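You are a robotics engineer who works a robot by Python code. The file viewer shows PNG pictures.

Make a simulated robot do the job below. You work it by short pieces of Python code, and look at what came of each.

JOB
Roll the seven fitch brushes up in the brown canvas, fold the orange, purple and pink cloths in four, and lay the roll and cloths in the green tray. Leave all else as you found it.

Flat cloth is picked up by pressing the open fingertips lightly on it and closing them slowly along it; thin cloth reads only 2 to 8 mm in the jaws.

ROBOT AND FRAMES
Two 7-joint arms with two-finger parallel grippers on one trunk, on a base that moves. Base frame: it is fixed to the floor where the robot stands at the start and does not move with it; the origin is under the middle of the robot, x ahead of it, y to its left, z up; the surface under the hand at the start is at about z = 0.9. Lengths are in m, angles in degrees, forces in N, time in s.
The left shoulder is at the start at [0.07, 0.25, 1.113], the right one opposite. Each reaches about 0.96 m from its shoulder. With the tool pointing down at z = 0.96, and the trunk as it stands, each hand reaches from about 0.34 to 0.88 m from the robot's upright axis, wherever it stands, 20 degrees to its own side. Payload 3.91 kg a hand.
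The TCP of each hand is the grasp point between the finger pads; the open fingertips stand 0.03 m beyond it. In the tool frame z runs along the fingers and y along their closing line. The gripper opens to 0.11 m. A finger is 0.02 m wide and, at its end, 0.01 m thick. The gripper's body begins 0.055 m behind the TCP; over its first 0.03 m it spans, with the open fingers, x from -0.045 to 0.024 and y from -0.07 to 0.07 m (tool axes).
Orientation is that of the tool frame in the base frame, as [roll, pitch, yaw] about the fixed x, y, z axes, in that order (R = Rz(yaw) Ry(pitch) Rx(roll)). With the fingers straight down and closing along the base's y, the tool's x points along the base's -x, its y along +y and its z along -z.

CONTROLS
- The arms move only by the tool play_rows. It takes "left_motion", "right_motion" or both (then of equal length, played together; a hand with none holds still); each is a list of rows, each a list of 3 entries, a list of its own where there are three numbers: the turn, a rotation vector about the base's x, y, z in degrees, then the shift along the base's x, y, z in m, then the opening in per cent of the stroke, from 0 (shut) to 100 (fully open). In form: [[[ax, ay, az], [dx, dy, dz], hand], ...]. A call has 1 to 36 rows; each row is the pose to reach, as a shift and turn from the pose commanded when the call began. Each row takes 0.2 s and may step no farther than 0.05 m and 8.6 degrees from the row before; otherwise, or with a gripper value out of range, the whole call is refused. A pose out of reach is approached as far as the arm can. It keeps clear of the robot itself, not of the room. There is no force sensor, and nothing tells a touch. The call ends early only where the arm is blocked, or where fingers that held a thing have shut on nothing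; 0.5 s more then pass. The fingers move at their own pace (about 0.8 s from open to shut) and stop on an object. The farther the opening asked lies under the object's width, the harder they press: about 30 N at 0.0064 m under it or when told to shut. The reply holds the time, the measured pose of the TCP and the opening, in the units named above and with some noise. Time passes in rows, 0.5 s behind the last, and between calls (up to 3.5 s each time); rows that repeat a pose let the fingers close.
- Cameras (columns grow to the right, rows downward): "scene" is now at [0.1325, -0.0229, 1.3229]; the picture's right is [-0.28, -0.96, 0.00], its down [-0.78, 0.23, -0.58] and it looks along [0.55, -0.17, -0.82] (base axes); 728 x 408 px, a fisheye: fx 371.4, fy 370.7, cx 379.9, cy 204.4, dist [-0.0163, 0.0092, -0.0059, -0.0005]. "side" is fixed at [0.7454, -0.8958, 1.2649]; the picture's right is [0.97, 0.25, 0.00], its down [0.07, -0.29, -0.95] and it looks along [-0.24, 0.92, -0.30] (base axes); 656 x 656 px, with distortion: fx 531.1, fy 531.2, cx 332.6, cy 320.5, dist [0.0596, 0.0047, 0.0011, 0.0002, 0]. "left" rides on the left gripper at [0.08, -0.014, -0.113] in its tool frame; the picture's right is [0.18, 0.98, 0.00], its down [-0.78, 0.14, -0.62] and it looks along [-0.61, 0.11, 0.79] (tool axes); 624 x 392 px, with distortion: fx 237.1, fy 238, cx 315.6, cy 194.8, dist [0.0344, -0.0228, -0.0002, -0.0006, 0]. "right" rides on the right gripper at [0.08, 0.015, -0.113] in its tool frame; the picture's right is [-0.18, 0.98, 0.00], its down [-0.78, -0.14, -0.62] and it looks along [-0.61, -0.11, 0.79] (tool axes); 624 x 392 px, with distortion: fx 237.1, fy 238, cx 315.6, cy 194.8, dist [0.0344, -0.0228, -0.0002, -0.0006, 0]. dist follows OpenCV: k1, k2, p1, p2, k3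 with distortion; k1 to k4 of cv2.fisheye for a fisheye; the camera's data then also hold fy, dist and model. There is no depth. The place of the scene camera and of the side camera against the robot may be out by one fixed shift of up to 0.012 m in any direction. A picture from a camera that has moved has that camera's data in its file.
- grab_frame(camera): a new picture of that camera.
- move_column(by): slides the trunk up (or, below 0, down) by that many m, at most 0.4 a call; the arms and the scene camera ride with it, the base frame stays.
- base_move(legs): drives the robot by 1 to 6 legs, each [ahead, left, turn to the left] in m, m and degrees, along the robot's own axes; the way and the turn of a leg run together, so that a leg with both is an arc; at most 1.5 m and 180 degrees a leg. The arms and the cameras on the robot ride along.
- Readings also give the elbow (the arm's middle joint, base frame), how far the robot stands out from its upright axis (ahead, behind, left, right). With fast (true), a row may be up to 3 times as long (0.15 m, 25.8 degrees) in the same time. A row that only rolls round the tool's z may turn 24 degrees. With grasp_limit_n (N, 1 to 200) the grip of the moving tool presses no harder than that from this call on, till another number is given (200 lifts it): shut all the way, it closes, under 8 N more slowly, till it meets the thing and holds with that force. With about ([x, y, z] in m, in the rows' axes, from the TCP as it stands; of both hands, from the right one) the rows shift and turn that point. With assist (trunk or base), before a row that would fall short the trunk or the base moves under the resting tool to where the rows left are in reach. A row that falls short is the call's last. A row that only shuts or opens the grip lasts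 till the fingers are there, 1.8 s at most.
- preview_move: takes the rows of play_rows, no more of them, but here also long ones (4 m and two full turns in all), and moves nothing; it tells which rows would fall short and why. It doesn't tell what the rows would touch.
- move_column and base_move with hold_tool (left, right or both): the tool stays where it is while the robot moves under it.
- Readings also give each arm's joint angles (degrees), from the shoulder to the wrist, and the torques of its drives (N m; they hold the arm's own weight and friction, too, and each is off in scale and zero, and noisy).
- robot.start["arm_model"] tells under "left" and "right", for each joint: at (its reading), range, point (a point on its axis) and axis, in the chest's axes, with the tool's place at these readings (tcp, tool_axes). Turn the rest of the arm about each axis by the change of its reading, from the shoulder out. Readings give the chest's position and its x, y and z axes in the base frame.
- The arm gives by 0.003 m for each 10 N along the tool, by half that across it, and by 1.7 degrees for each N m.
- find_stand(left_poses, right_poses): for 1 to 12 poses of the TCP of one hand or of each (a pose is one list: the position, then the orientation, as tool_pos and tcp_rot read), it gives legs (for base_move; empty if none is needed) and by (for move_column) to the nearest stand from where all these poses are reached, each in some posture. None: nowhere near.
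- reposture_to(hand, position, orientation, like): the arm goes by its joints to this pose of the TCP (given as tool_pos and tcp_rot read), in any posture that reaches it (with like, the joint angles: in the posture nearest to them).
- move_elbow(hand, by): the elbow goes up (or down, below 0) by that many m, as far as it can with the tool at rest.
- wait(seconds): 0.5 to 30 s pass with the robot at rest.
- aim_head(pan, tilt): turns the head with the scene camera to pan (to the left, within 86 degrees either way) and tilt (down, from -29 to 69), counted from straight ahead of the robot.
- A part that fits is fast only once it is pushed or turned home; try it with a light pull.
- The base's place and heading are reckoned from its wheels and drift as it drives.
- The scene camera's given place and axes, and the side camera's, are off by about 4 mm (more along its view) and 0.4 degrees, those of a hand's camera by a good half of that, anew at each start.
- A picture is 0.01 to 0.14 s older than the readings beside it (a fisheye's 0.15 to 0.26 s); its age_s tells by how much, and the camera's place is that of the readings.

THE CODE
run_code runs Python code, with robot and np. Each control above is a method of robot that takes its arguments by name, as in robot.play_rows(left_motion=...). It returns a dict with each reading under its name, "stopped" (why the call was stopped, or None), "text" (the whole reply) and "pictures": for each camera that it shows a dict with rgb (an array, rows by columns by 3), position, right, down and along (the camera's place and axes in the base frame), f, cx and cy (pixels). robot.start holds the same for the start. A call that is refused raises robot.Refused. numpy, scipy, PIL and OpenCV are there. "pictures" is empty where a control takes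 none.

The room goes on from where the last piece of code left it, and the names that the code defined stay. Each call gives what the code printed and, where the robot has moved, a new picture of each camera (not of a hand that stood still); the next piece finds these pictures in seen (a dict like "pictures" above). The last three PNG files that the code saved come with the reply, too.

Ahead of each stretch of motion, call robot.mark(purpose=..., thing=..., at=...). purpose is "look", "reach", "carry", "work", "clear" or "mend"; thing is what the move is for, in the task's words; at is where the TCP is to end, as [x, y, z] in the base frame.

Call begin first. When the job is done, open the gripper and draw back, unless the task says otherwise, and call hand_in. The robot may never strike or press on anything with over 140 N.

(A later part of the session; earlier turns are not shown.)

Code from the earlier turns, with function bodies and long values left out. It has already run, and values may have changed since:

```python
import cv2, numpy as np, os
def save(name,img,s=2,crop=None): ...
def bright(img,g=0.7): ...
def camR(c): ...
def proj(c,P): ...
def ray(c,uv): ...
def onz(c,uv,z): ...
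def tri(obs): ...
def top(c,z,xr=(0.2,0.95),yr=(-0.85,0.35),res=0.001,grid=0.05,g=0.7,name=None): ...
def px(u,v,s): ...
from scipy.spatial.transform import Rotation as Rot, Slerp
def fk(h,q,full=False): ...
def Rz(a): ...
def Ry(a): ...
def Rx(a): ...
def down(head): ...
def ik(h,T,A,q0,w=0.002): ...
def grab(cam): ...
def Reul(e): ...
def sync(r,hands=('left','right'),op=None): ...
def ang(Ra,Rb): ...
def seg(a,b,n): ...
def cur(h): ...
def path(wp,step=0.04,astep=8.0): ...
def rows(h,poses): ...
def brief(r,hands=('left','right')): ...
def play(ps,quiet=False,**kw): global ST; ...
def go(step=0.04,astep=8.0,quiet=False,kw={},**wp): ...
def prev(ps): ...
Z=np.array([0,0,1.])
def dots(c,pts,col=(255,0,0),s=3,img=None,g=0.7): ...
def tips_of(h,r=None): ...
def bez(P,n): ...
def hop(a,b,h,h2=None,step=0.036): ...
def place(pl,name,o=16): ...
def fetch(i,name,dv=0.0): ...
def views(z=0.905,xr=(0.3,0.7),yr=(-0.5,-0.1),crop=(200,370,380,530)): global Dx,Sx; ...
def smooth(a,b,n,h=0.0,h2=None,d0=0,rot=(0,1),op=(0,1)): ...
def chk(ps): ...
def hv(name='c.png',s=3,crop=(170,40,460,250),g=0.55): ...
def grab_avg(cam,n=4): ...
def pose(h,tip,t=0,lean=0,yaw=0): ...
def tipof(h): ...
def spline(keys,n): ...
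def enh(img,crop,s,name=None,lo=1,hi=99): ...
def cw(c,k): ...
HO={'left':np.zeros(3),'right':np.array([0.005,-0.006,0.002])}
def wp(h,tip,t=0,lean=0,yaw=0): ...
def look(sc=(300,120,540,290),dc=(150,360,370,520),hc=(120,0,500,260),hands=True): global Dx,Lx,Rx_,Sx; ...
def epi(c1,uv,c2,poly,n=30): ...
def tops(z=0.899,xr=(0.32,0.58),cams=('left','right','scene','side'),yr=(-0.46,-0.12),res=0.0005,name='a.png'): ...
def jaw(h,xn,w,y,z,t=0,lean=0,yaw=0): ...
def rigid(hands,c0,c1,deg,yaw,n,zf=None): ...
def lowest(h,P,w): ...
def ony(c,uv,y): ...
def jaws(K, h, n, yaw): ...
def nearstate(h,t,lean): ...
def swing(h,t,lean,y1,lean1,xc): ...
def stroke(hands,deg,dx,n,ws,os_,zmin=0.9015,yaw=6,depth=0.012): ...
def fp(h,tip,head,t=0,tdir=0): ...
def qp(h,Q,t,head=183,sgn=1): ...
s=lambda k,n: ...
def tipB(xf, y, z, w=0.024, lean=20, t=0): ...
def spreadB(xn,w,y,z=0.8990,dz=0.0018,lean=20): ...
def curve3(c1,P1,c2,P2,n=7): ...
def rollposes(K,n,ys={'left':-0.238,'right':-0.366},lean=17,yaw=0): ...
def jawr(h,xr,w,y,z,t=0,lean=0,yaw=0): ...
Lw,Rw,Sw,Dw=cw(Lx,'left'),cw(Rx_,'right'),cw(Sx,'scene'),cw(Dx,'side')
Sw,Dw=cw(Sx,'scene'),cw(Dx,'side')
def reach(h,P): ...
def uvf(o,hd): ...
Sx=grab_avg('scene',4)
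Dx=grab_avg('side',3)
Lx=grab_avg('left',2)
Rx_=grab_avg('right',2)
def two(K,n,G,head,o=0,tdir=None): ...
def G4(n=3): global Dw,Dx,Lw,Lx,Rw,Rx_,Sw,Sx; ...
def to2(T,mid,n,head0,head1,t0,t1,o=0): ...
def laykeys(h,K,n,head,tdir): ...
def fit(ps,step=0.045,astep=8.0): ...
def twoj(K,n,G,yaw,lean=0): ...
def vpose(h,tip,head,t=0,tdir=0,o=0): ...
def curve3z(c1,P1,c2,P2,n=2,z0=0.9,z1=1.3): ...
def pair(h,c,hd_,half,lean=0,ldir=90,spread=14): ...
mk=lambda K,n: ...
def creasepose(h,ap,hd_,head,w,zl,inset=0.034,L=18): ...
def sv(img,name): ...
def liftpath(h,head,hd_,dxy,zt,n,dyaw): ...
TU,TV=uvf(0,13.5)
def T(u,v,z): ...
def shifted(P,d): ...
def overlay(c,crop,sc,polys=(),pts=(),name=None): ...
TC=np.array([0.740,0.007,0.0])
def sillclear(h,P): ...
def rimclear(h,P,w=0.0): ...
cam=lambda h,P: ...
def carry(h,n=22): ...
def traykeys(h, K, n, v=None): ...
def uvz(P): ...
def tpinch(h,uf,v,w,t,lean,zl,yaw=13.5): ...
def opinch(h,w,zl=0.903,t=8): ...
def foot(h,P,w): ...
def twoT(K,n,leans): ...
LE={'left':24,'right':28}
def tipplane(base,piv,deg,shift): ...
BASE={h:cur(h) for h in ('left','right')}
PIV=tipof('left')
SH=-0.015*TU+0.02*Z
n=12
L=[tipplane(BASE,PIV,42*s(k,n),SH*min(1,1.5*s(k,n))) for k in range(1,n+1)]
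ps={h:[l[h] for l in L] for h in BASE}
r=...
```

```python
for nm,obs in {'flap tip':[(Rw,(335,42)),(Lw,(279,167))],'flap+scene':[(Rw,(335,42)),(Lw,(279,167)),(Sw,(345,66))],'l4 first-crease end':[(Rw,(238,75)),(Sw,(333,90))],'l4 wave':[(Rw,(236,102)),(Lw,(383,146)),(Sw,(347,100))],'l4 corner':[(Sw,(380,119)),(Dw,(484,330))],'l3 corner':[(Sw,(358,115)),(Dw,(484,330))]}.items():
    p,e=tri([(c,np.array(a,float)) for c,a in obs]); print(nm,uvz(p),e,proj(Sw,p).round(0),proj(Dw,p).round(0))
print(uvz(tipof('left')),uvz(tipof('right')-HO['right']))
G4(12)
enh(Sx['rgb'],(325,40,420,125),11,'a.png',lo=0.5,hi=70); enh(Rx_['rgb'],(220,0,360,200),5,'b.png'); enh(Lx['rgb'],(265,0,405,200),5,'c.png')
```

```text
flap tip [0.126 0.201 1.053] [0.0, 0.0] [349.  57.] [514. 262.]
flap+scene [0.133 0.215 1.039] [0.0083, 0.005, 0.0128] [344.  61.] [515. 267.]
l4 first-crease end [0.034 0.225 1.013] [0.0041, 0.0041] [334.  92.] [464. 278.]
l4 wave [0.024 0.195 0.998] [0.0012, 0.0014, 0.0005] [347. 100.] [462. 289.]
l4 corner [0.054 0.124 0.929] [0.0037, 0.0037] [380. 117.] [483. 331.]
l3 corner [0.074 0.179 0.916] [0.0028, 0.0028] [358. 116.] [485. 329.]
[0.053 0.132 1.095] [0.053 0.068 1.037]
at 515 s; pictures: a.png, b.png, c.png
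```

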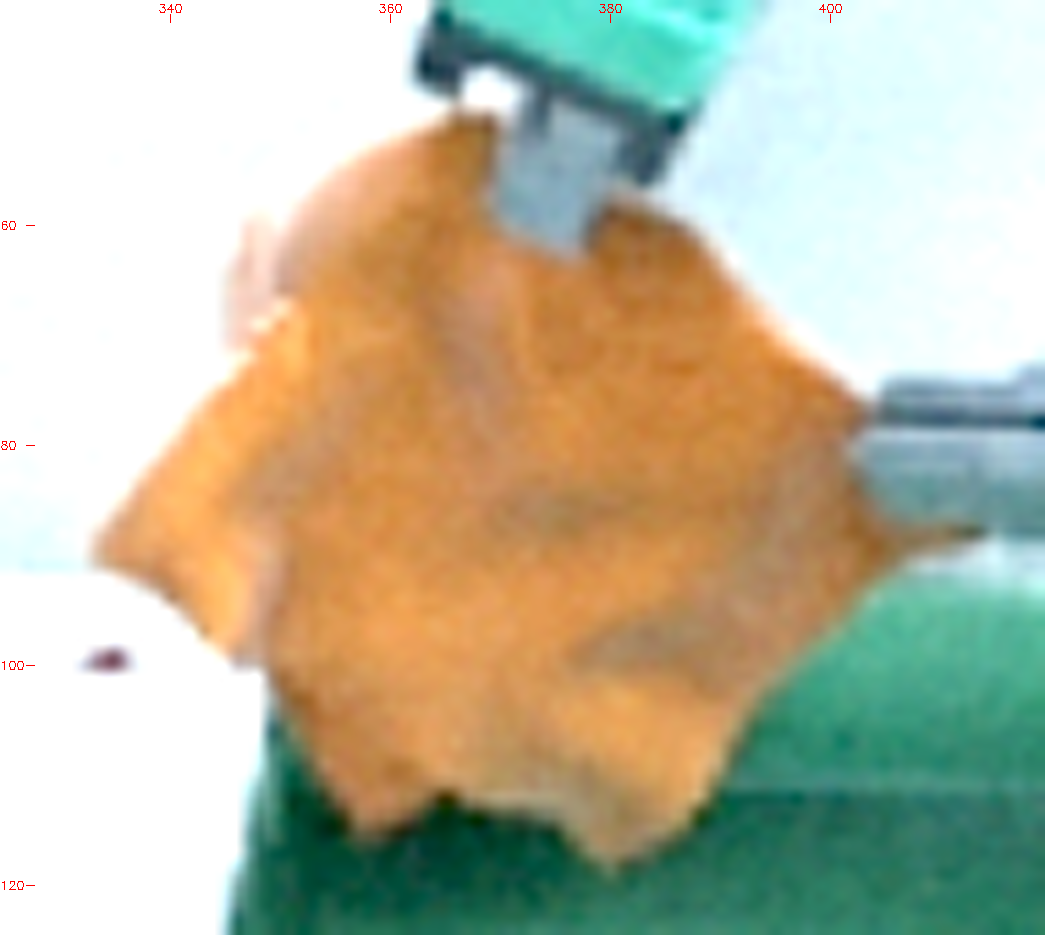

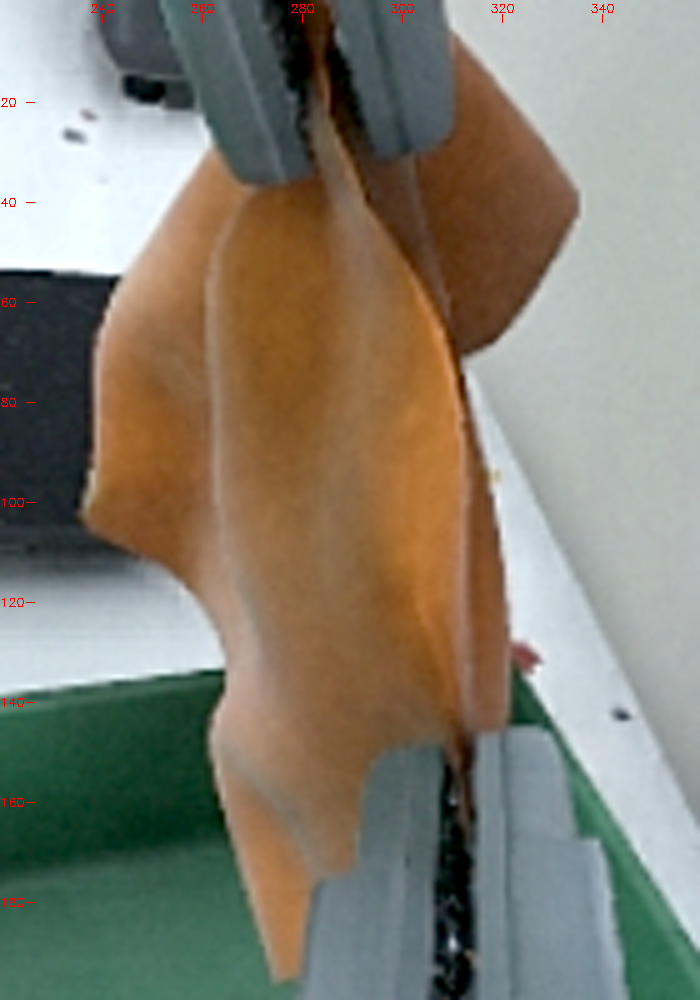

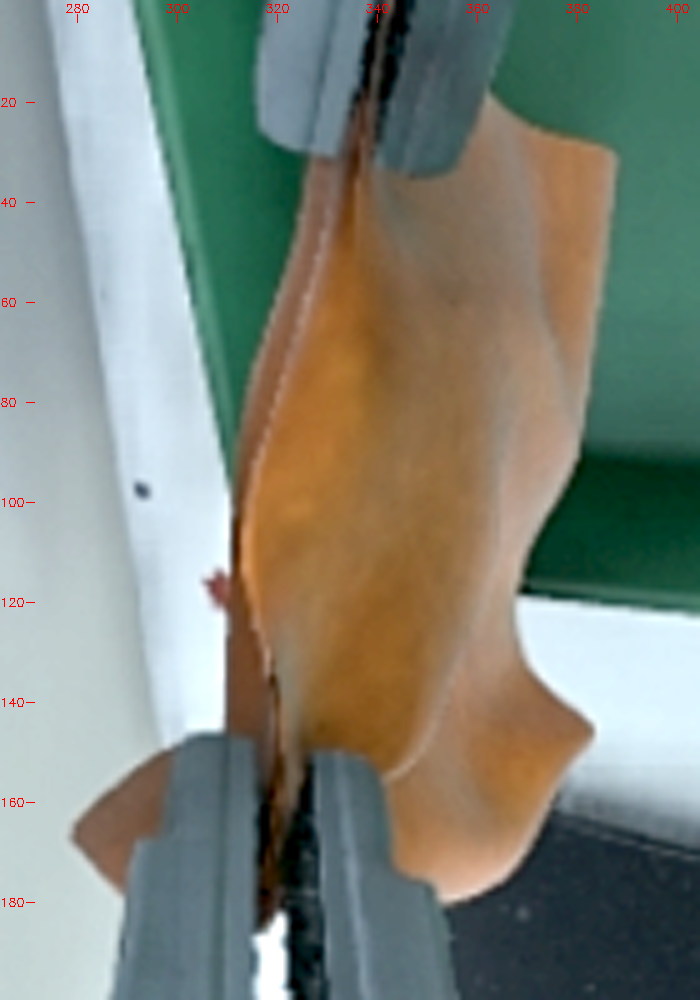

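```python
K=[(0.090,0.036,1.078,37,13.5,0.043,0),(0.083,0.043,1.054,37,13.5,0.043,0),(0.055,0.062,1.019,36,13.5,0.043,0),(0.025,0.080,0.983,32,13.5,0.043,0),(-0.005,0.094,0.946,23,13.5,0.043,0),(-0.026,0.099,0.920,13,13.5,0.043,0)]
LAY=twoT(K,20,LE); ST0=twoT([K[0],K[0]],1,LE)
def blend(a,b,f):
    rv=Rot.from_matrix(b[1]@a[1].T).as_rotvec(); R=Rot.from_rotvec(rv*f).as_matrix()@a[1]
    ta=a[0]+0.03*a[1][:,2]; tb=b[0]+0.03*b[1][:,2]
    return (ta+(tb-ta)*f-0.03*R[:,2],R,a[2]+(b[2]-a[2])*f)
n=12; UN={h:[] for h in LE}
piv1=ST0['left'][0][0]+0.03*ST0['left'][0][1][:,2]; piv0=tipof('left')
for k in range(1,n+1):
    f=s(k,n); lv={h:blend(BASE[h],ST0[h][0],f) for h in LE}; pv=lv['left'][0]+0.03*lv['left'][1][:,2]
    P=tipplane(lv,pv,42*(1-f),SH*(1-f))
    for h in LE: UN[h].append(P[h])
ps={h:UN[h]+LAY[h] for h in LE}; chk(ps); pr=prev(ps)
print([round(min(rimclear(h,P) for P in ps[h]),3) for h in ps],[round(min(sillclear(h,P) for P in ps[h]),3) for h in ps])
print([round(float(np.linalg.norm(a[0]+0.03*a[1][:,2]-b[0]+HO['right']-0.03*b[1][:,2])),3) for a,b in zip(ps['left'],ps['right'])][:14])
```

```text
left 32 max step 0.013 max turn 5.6
right 32 max step 0.013 max turn 5.6
every row is in reach
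[0.014, 0.018] [0.045, 0.024]
[0.086, 0.086, 0.086, 0.086, 0.086, 0.086, 0.086, 0.086, 0.086, 0.086, 0.086, 0.086, 0.086, 0.086]
at 515 s; pictures: scene, side
```

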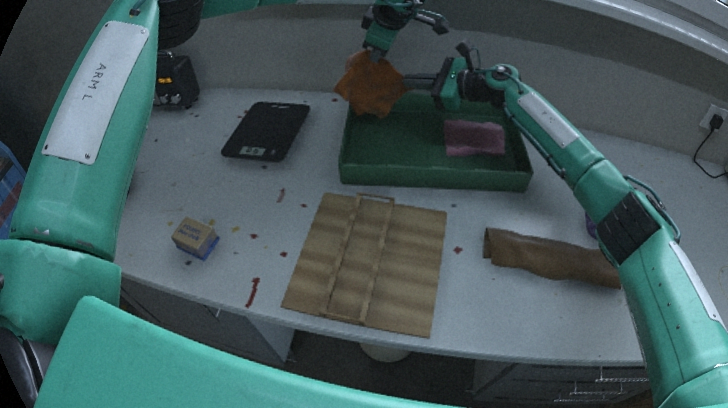

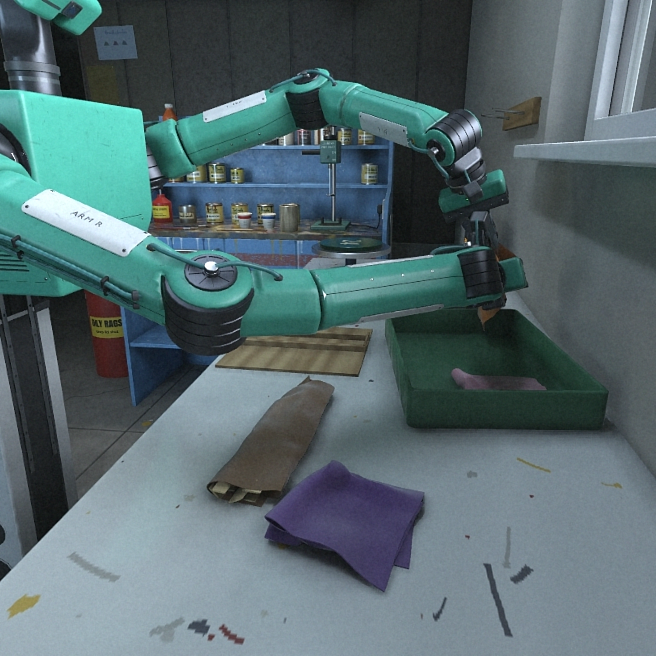

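```python
robot.mark(purpose='mend',thing='orange cloth: lay it flat in the tray',at=[float(x) for x in LAY['left'][-1][0]])
r=play(UN)
G4(6)
enh(Sx['rgb'],(350,35,480,135),8,'a.png'); enh(Dx['rgb'],(470,240,590,380),7,'b.png')
sv(np.vstack([enh(Lx['rgb'],(150,0,500,240),2.6),enh(Rx_['rgb'],(150,0,500,240),2.6)]),'c.png')
```

```text
left [0.7894 0.1134 1.0994] [-140.6, -18.9, -91.6] open 0.006 err [-0.0008  0.0006 -0.0005] aerr 0.2 q [101.2, 26.6, -110.9, 70.0, -87.9, 36.9, -43.3] tq [28.94, 0.21, 8.31, -2.4, -0.11, -0.57, -0.09]
right [ 0.8219 -0.0019  1.1009] [139.9, -22.2, 121.3] open 0.0027 err [-0.      0.0003 -0.0003] aerr 0.4 q [89.3, 10.6, -89.3, 49.0, -80.0, 46.0, -73.4] tq [28.42, 0.66, 8.02, 0.23, 0.22, -0.78, 0.02]
at 518 s; pictures: scene, right, left, side, a.png, b.png, c.png
```

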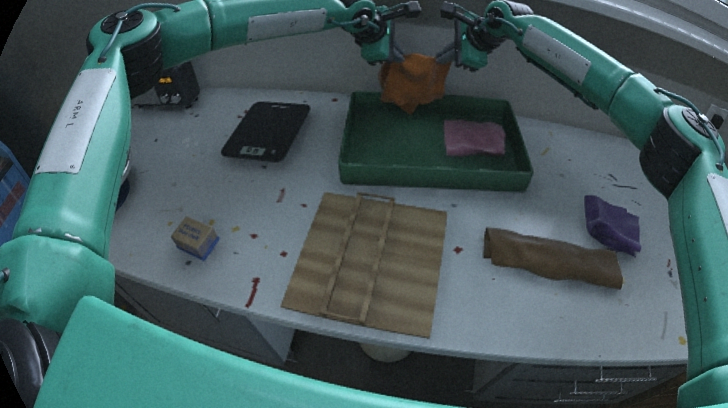

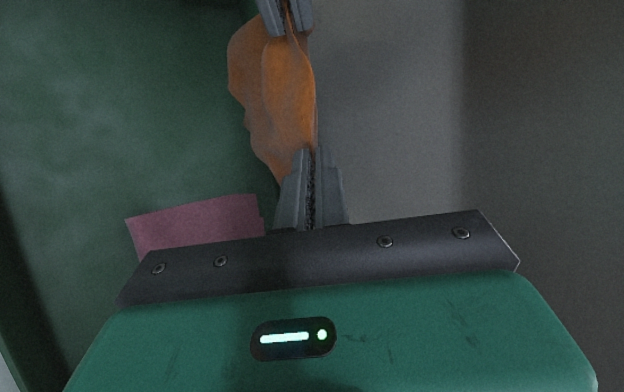

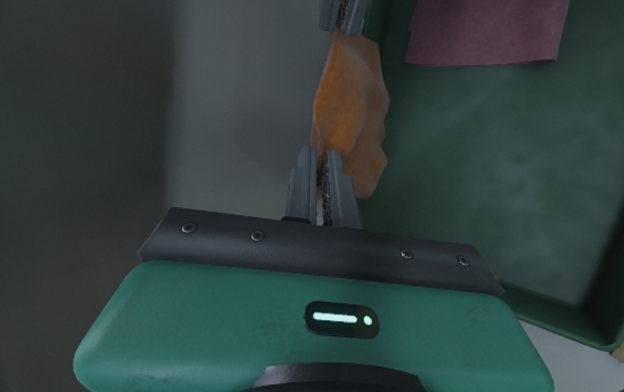

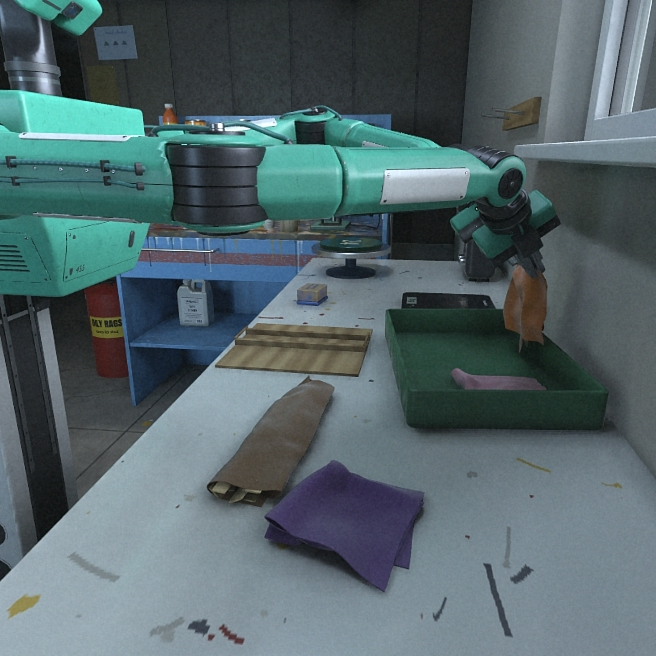

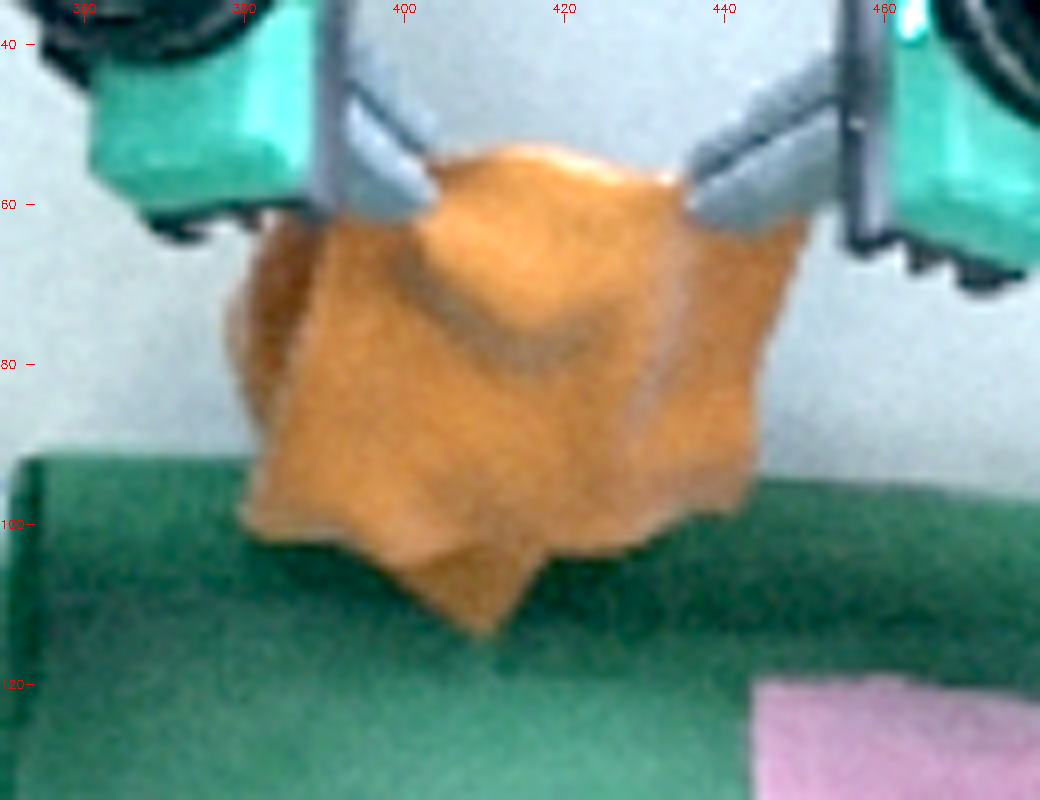

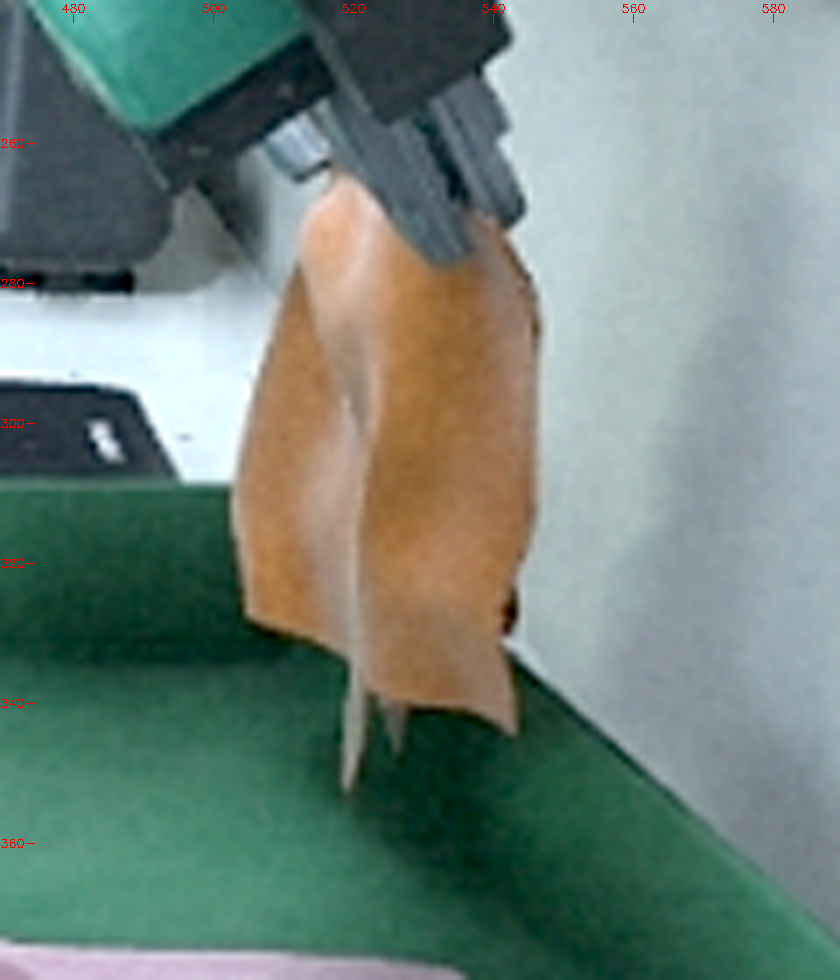

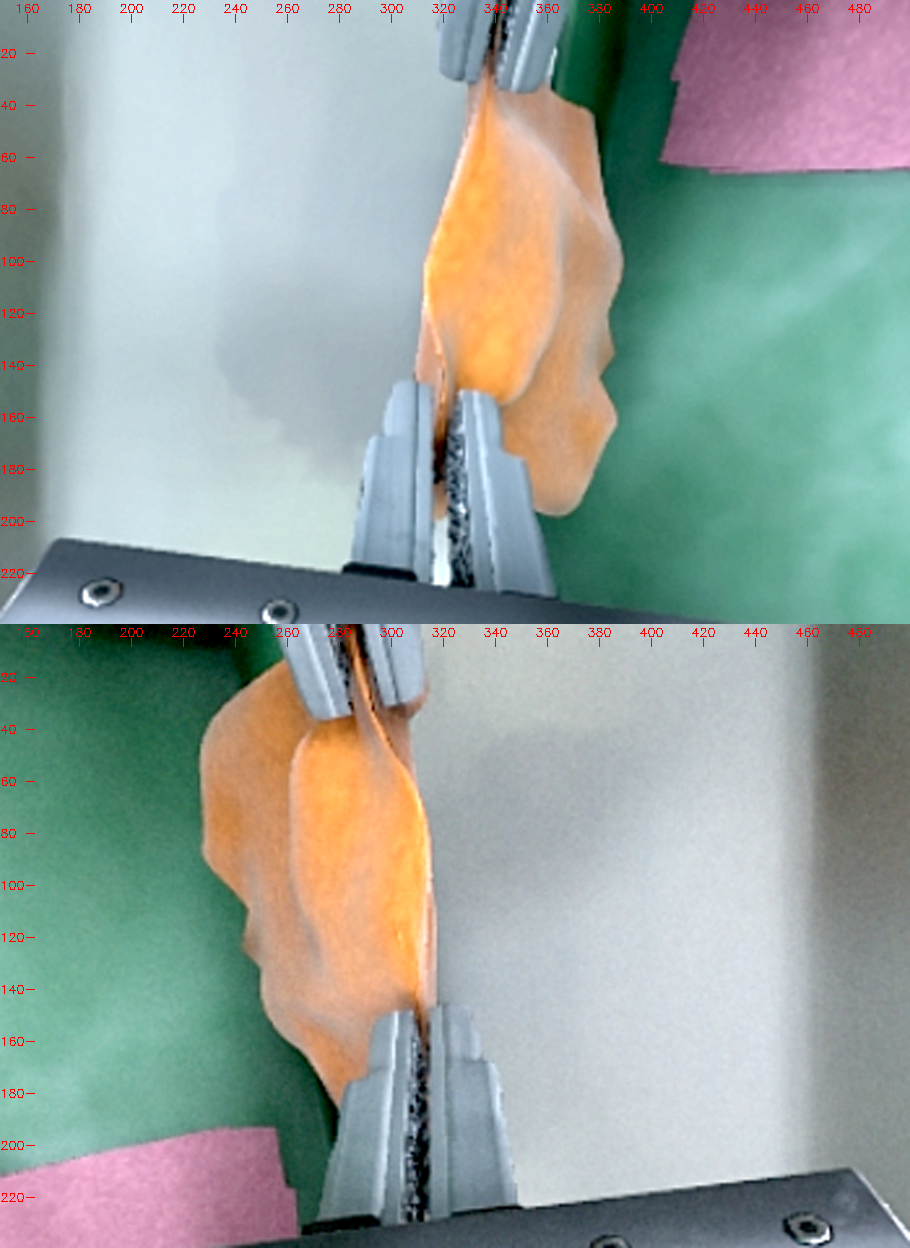

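```python
r=play({h:LAY[h][:11] for h in LAY})
G4(5)
enh(Sx['rgb'],(340,55,470,155),8,'a.png'); enh(Dx['rgb'],(450,260,570,380),8,'b.png')
sv(np.vstack([enh(Lx['rgb'],(130,0,480,240),2.6),enh(Rx_['rgb'],(150,0,500,240),2.6)]),'c.png')
```

```text
left [0.7256 0.1385 1.0151] [-144.2, -20.0, -90.5] open 0.006 err [-0.0008 -0.      0.0001] aerr 0.3 q [97.9, 34.3, -115.1, 82.4, -96.9, 32.0, -33.8] tq [27.53, -0.82, 7.75, -0.96, -0.12, -0.5, 0.03]
right [0.7573 0.0236 1.0156] [143.5, -22.9, 119.8] open 0.0027 err [-0.0008  0.0002 -0.0006] aerr 0.3 q [85.7, 13.1, -96.0, 62.3, -88.3, 39.5, -58.1] tq [27.11, 0.21, 9.62, -0.27, 0.13, -0.76, -0.01]
at 521 s; pictures: scene, right, left, side, a.png, b.png, c.png
```

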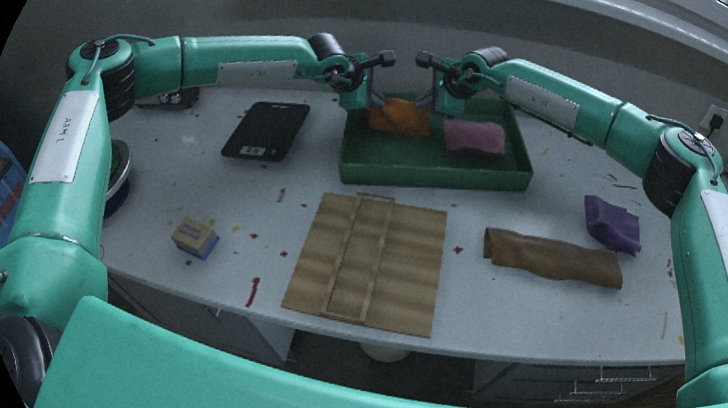

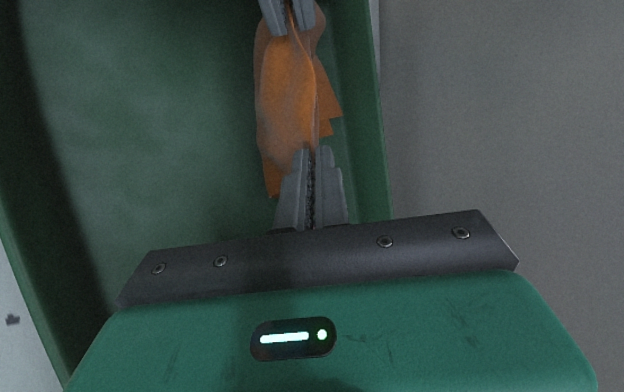

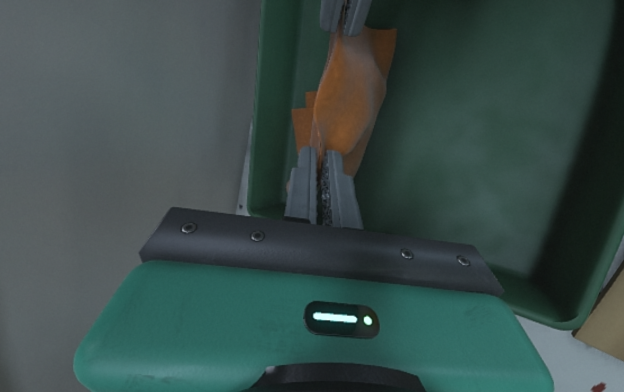

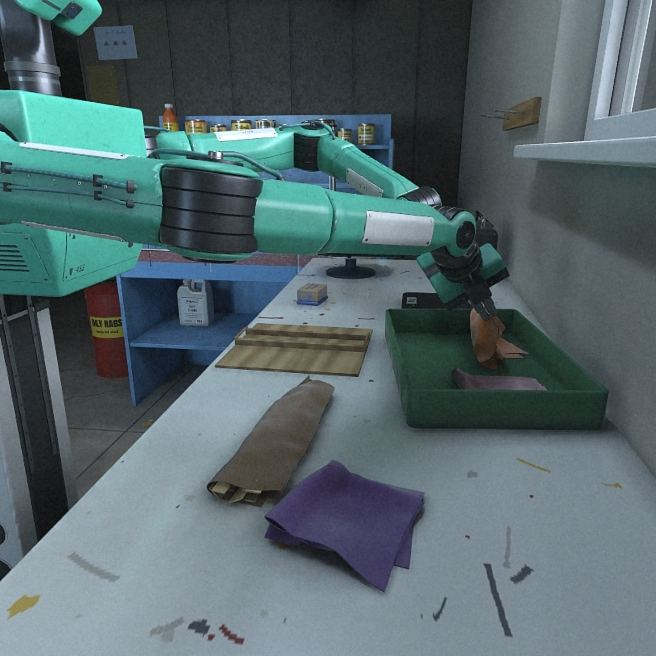

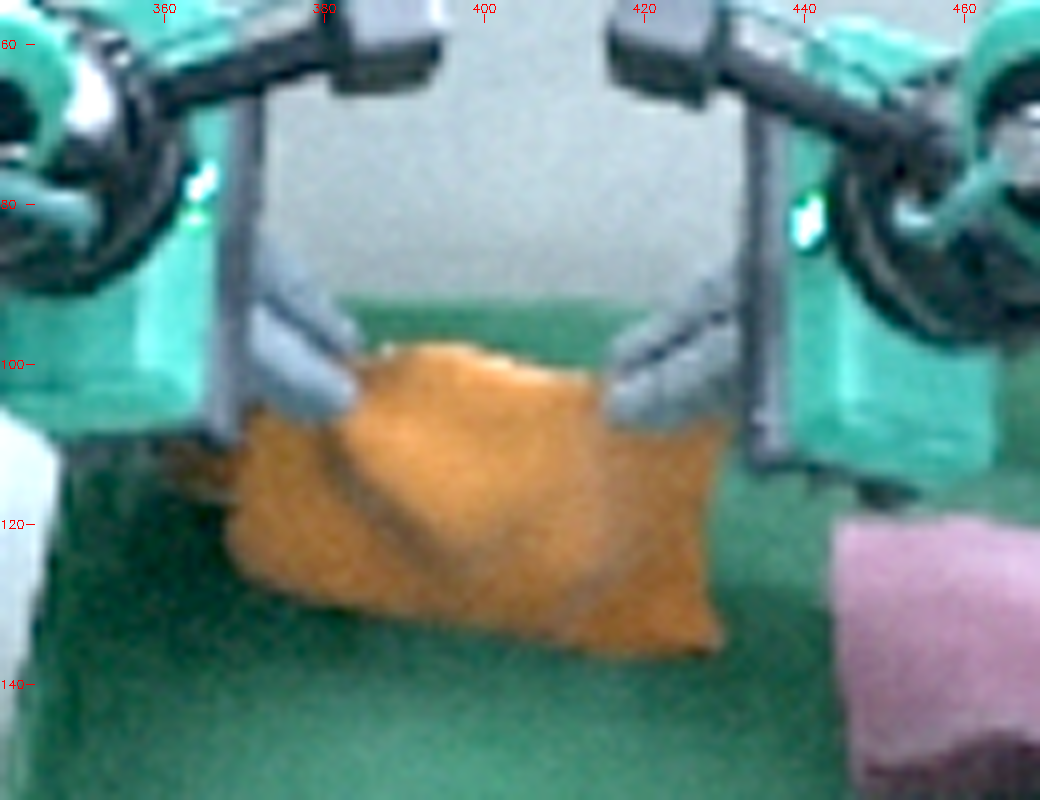

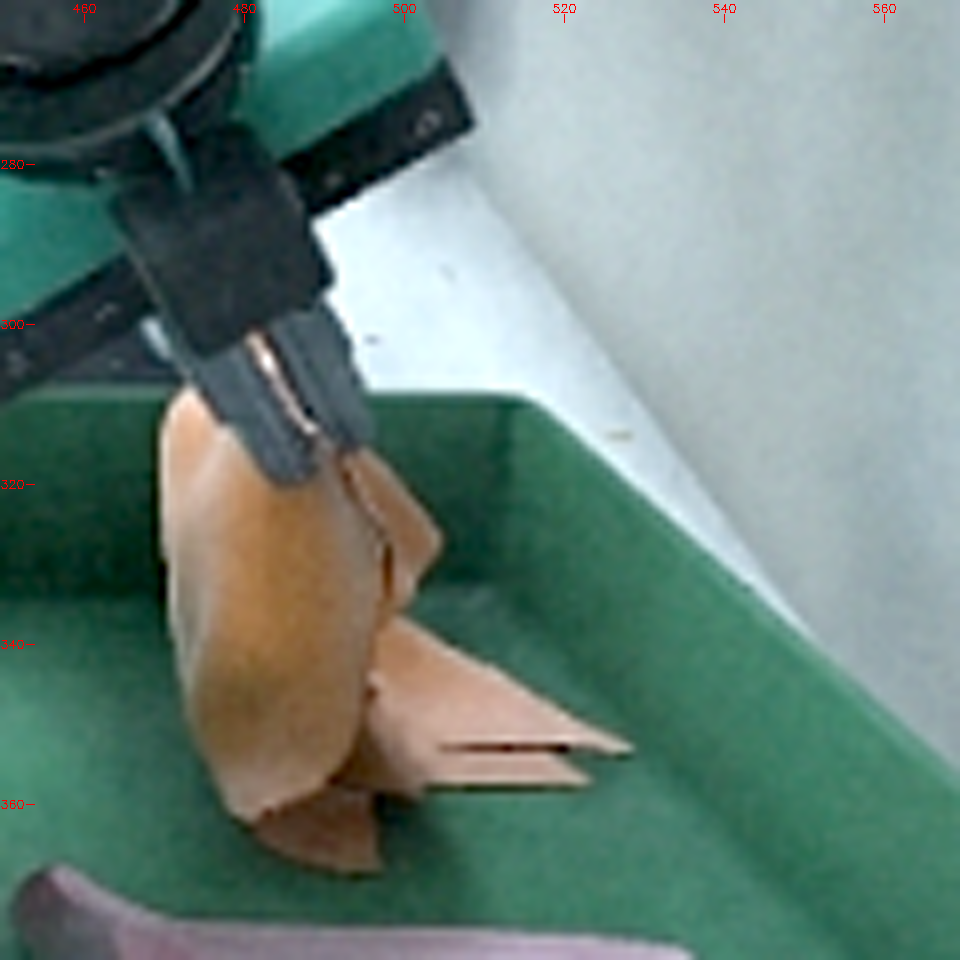

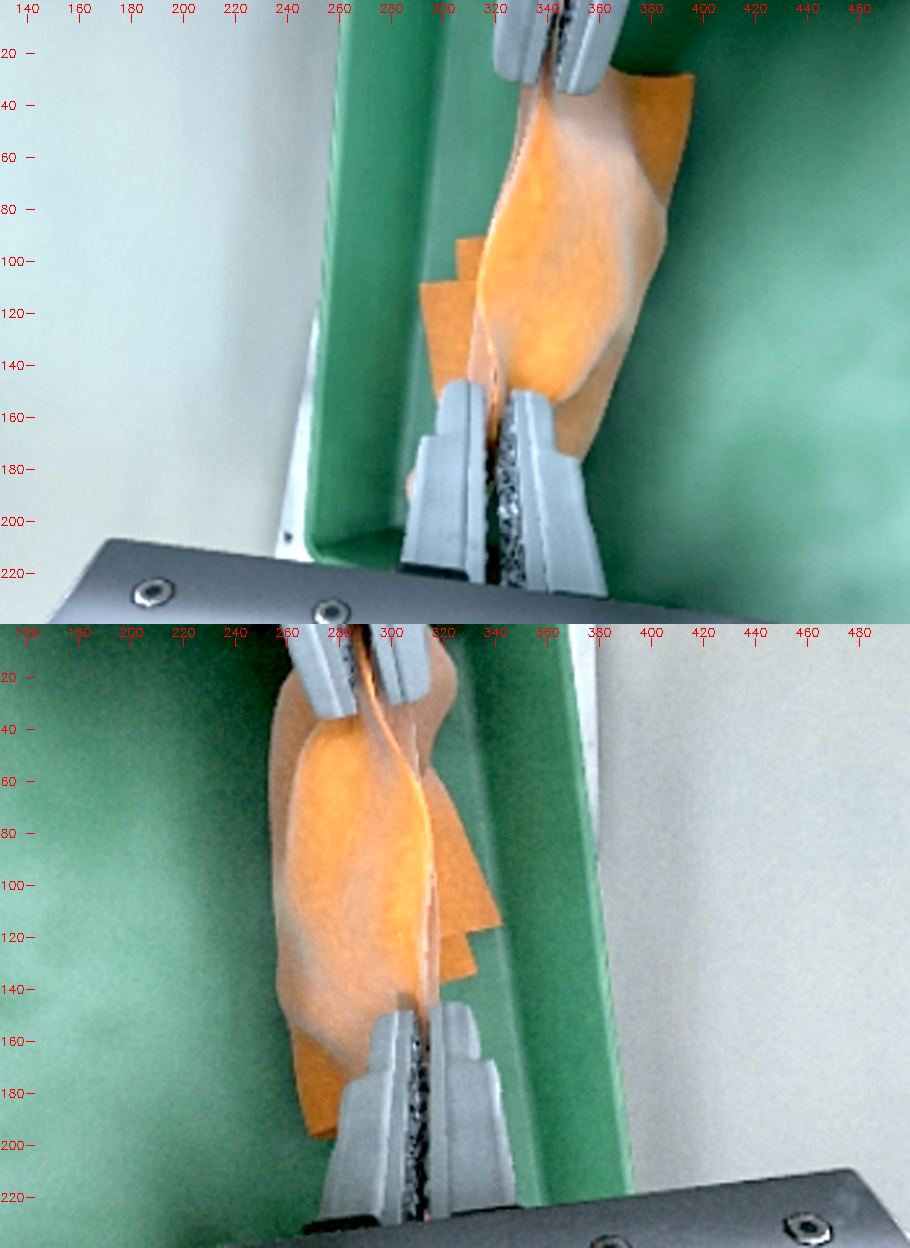

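```python
print(uvz(onz(Dw,np.array([497,368.]),0.902)),uvz(onz(Dw,np.array([528,353.]),0.903)),uvz(onz(Dw,np.array([523,357.]),0.902)))
c0=(uvz(tipof('left'))+uvz(tipof('right')-HO['right']))/2; print(c0)
K=[(c0[0],c0[1],c0[2],33.3,13.5,0.043,0),(-0.005,0.086,0.973,27,13.5,0.043,0),(-0.044,0.095,0.947,17,13.5,0.043,0),(-0.074,0.098,0.924,9,13.5,0.043,0)]
ps=twoT(K,12,LE); chk(ps); pr=prev(ps)
rc=[round(min(rimclear(h,P) for P in ps[h]),3) for h in ps]; print(rc)
if 'every row' in pr['text'] and min(rc)>0.01:
    r=play(ps)
    G4(5)
    enh(Sx['rgb'],(330,85,460,175),8,'a.png'); enh(Dx['rgb'],(400,290,540,385),8,'b.png')
    sv(np.vstack([enh(Lx['rgb'],(80,0,430,240),2.6),enh(Rx_['rgb'],(200,0,550,240),2.6)]),'c.png')
```

```text
[0.051 0.004 0.902] [0.128 0.077 0.903] [0.113 0.058 0.902]
[0.033 0.076 0.992]
left 12 max step 0.011 max turn 2.7
right 12 max step 0.011 max turn 2.7
every row is in reach
[0.018, 0.022]
left [0.6269 0.1371 0.9514] [-170.0, -23.9, -80.8] open 0.006 err [-0.0012 -0.0006  0.0003] aerr 0.4 q [93.3, 39.0, -113.1, 87.9, -77.3, 44.3, -41.9] tq [26.04, -0.25, 7.94, 0.02, 0.14, -0.27, -0.01]
right [0.659  0.0226 0.9517] [169.9, -27.4, 108.2] open 0.0027 err [-0.0005  0.0001 -0.0005] aerr 0.2 q [82.3, 13.6, -96.6, 68.0, -78.7, 53.6, -51.0] tq [25.13, -0.77, 9.54, 0.25, 0.36, -0.47, -0.07]
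at 524 s; pictures: scene, right, left, side, a.png, b.png, c.png
```

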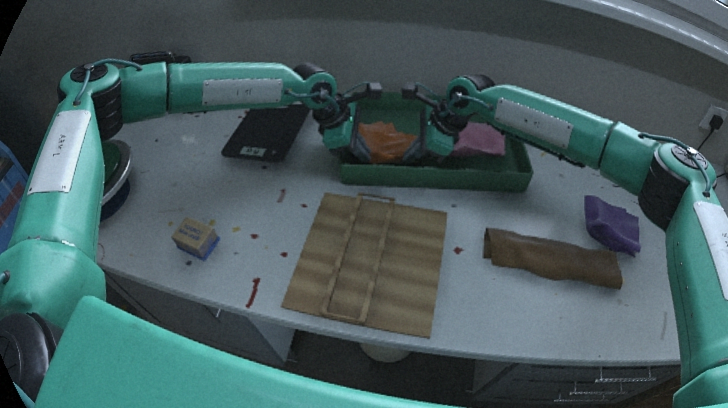

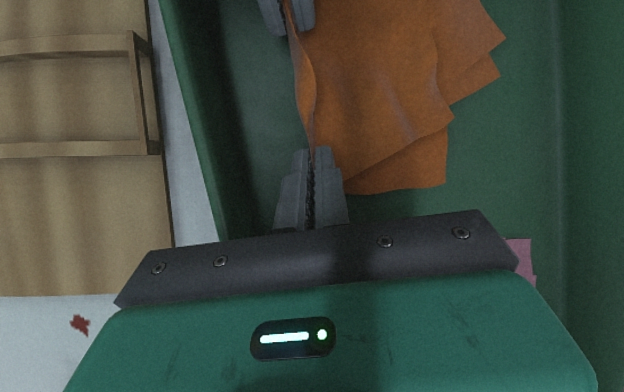

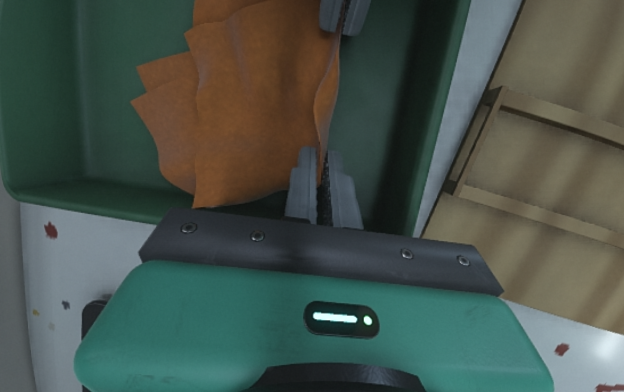

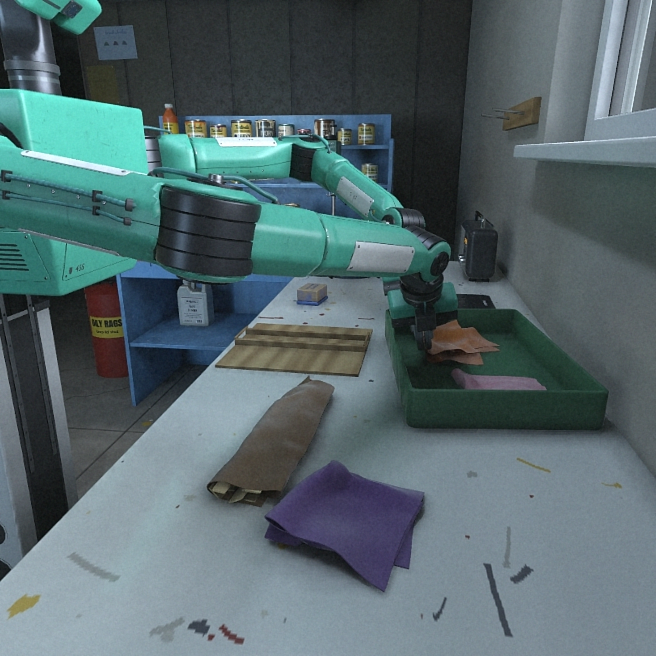

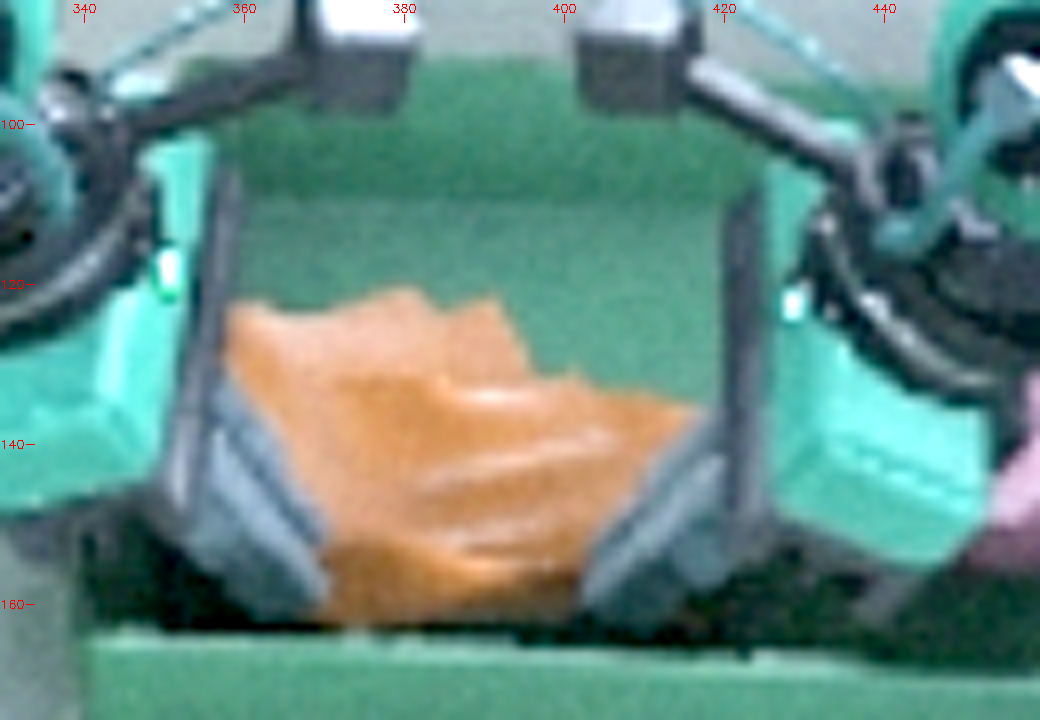

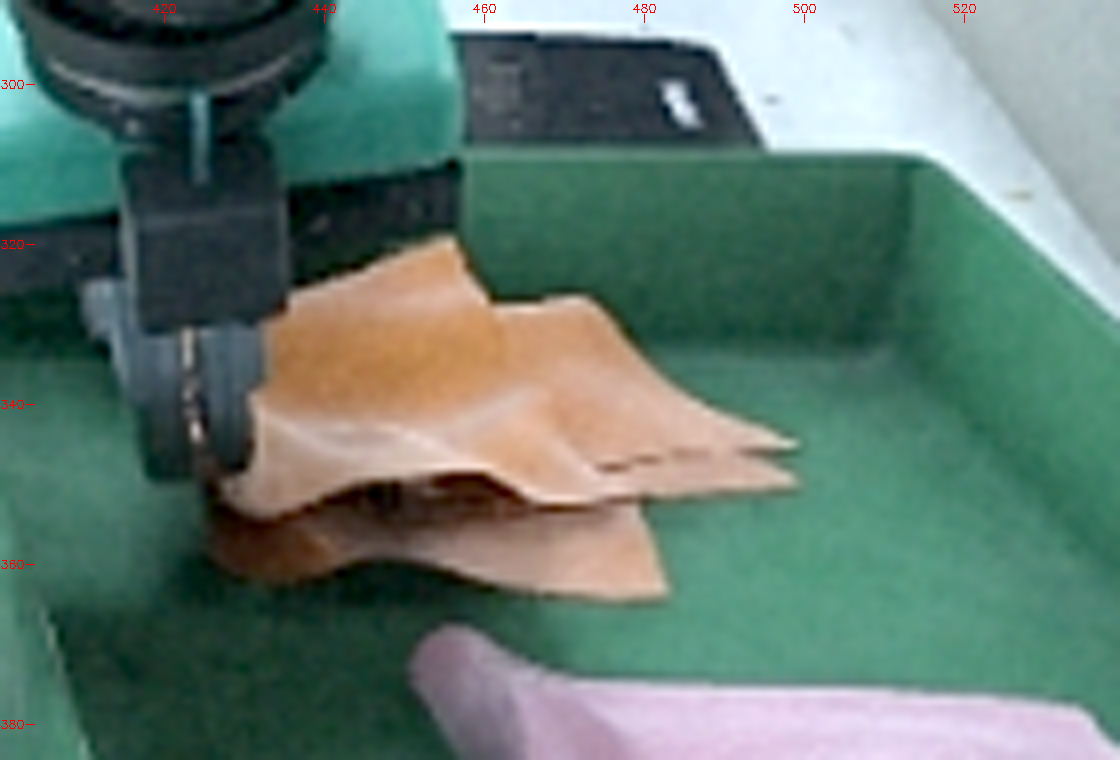

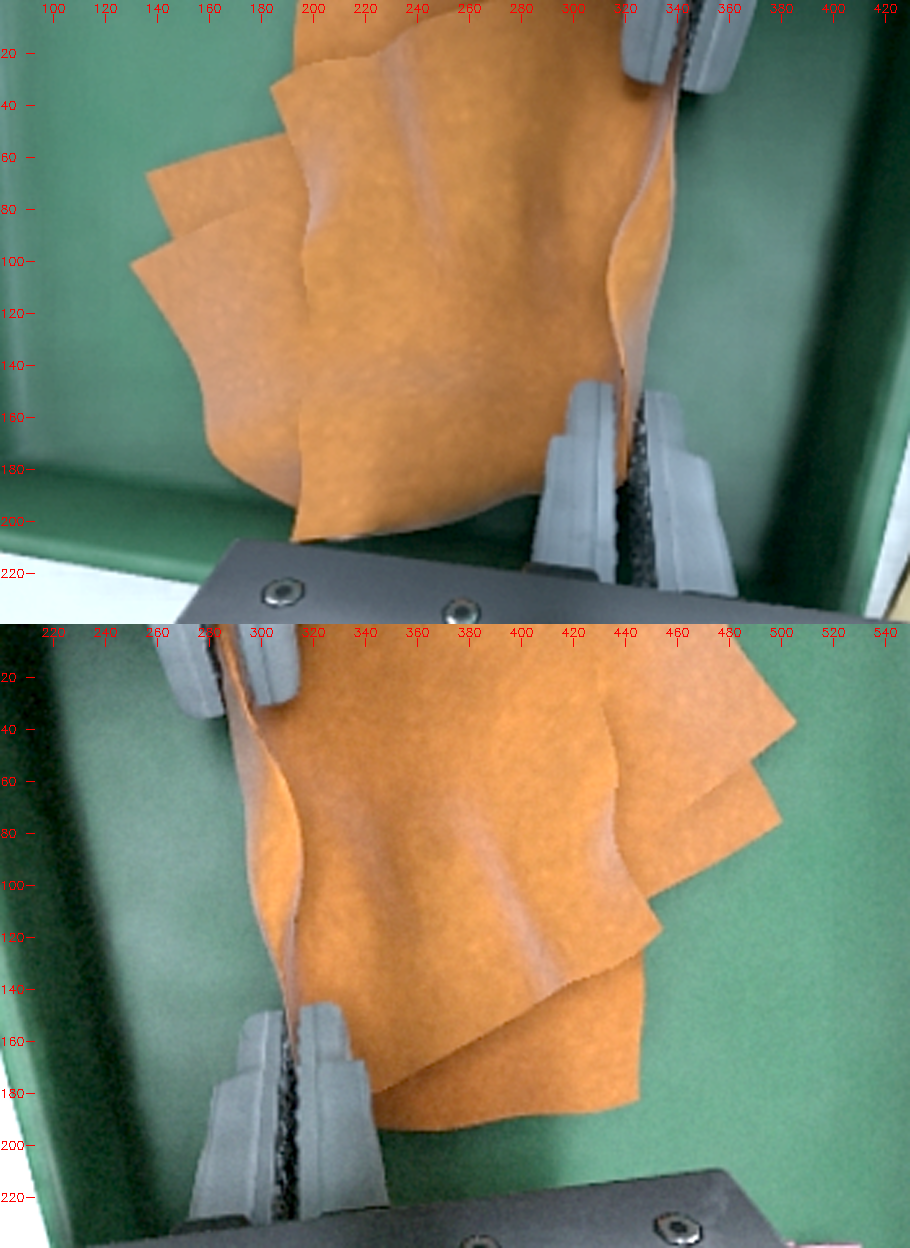

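```python
G4(6)
for nm,obs in {'c1':[(Lw,(183,33)),(Rw,(454,117)),(Dw,(476,351))],'c2':[(Lw,(129,101)),(Rw,(505,37)),(Dw,(499,345))],'c3':[(Lw,(136,66)),(Rw,(499,76)),(Dw,(499,350))],'c4':[(Rw,(445,182)),(Dw,(483,364))],'top fc end':[(Lw,(191,207)),(Dw,(456,319))],'l2 knee':[(Lw,(161,172)),(Dw,(473,326))]}.items():
    p,e=tri([(c,np.array(a,float)) for c,a in obs]); print(nm,uvz(p),e)
def topT(c,z,ur=(-0.14,0.14),vr=(-0.02,0.21),res=0.0004,g=0.6,grid=0.02):
    us=np.arange(ur[1],ur[0],-res); vs=np.arange(vr[1],vr[0],-res); U,V=np.meshgrid(us,vs,indexing='ij')
    P=TC+U[...,None]*TU+V[...,None]*TV+Z*z; uv=proj(c,P).astype(np.float32)
    im=cv2.remap(bright(c['rgb'],g),uv[...,0],uv[...,1],cv2.INTER_CUBIC); ov=im.copy()
    for u in np.arange(np.ceil(ur[0]/grid)*grid,ur[1],grid): r_=int(round((ur[1]-u)/res)); cv2.line(ov,(0,r_),(im.shape[1],r_),(255,255,0),1)
    for v in np.arange(np.ceil(vr[0]/grid)*grid,vr[1],grid): r_=int(round((vr[1]-v)/res)); cv2.line(ov,(r_,0),(r_,im.shape[0]),(255,255,0),1)
    im=cv2.addWeighted(im,0.82,ov,0.18,0)
    for u in np.arange(np.ceil(ur[0]/grid)*grid,ur[1],grid): cv2.putText(im,'%.2f'%u,(2,int(round((ur[1]-u)/res))-2),0,0.4,(255,0,0),1)
    for v in np.arange(np.ceil(vr[0]/grid)*grid,vr[1],grid): cv2.putText(im,'%.2f'%v,(int(round((vr[1]-v)/res))-16,12),0,0.38,(255,0,0),1)
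    return im
sv(np.hstack([topT(Lw,0.906),topT(Rw,0.906)]),'a.png')
```

```text
c1 [0.031 0.07  0.909] [0.002, 0.0032, 0.0015]
c2 [0.085 0.122 0.899] [0.0042, 0.0007, 0.0041]
c3 [0.078 0.095 0.899] [0.0039, 0.0013, 0.0032]
c4 [0.029 0.019 0.903] [0.0011, 0.0011]
top fc end [0.011 0.189 0.932] [0.0047, 0.0047]
l2 knee [0.042 0.17  0.922] [0.0055, 0.0055]
at 524 s; pictures: a.png
```

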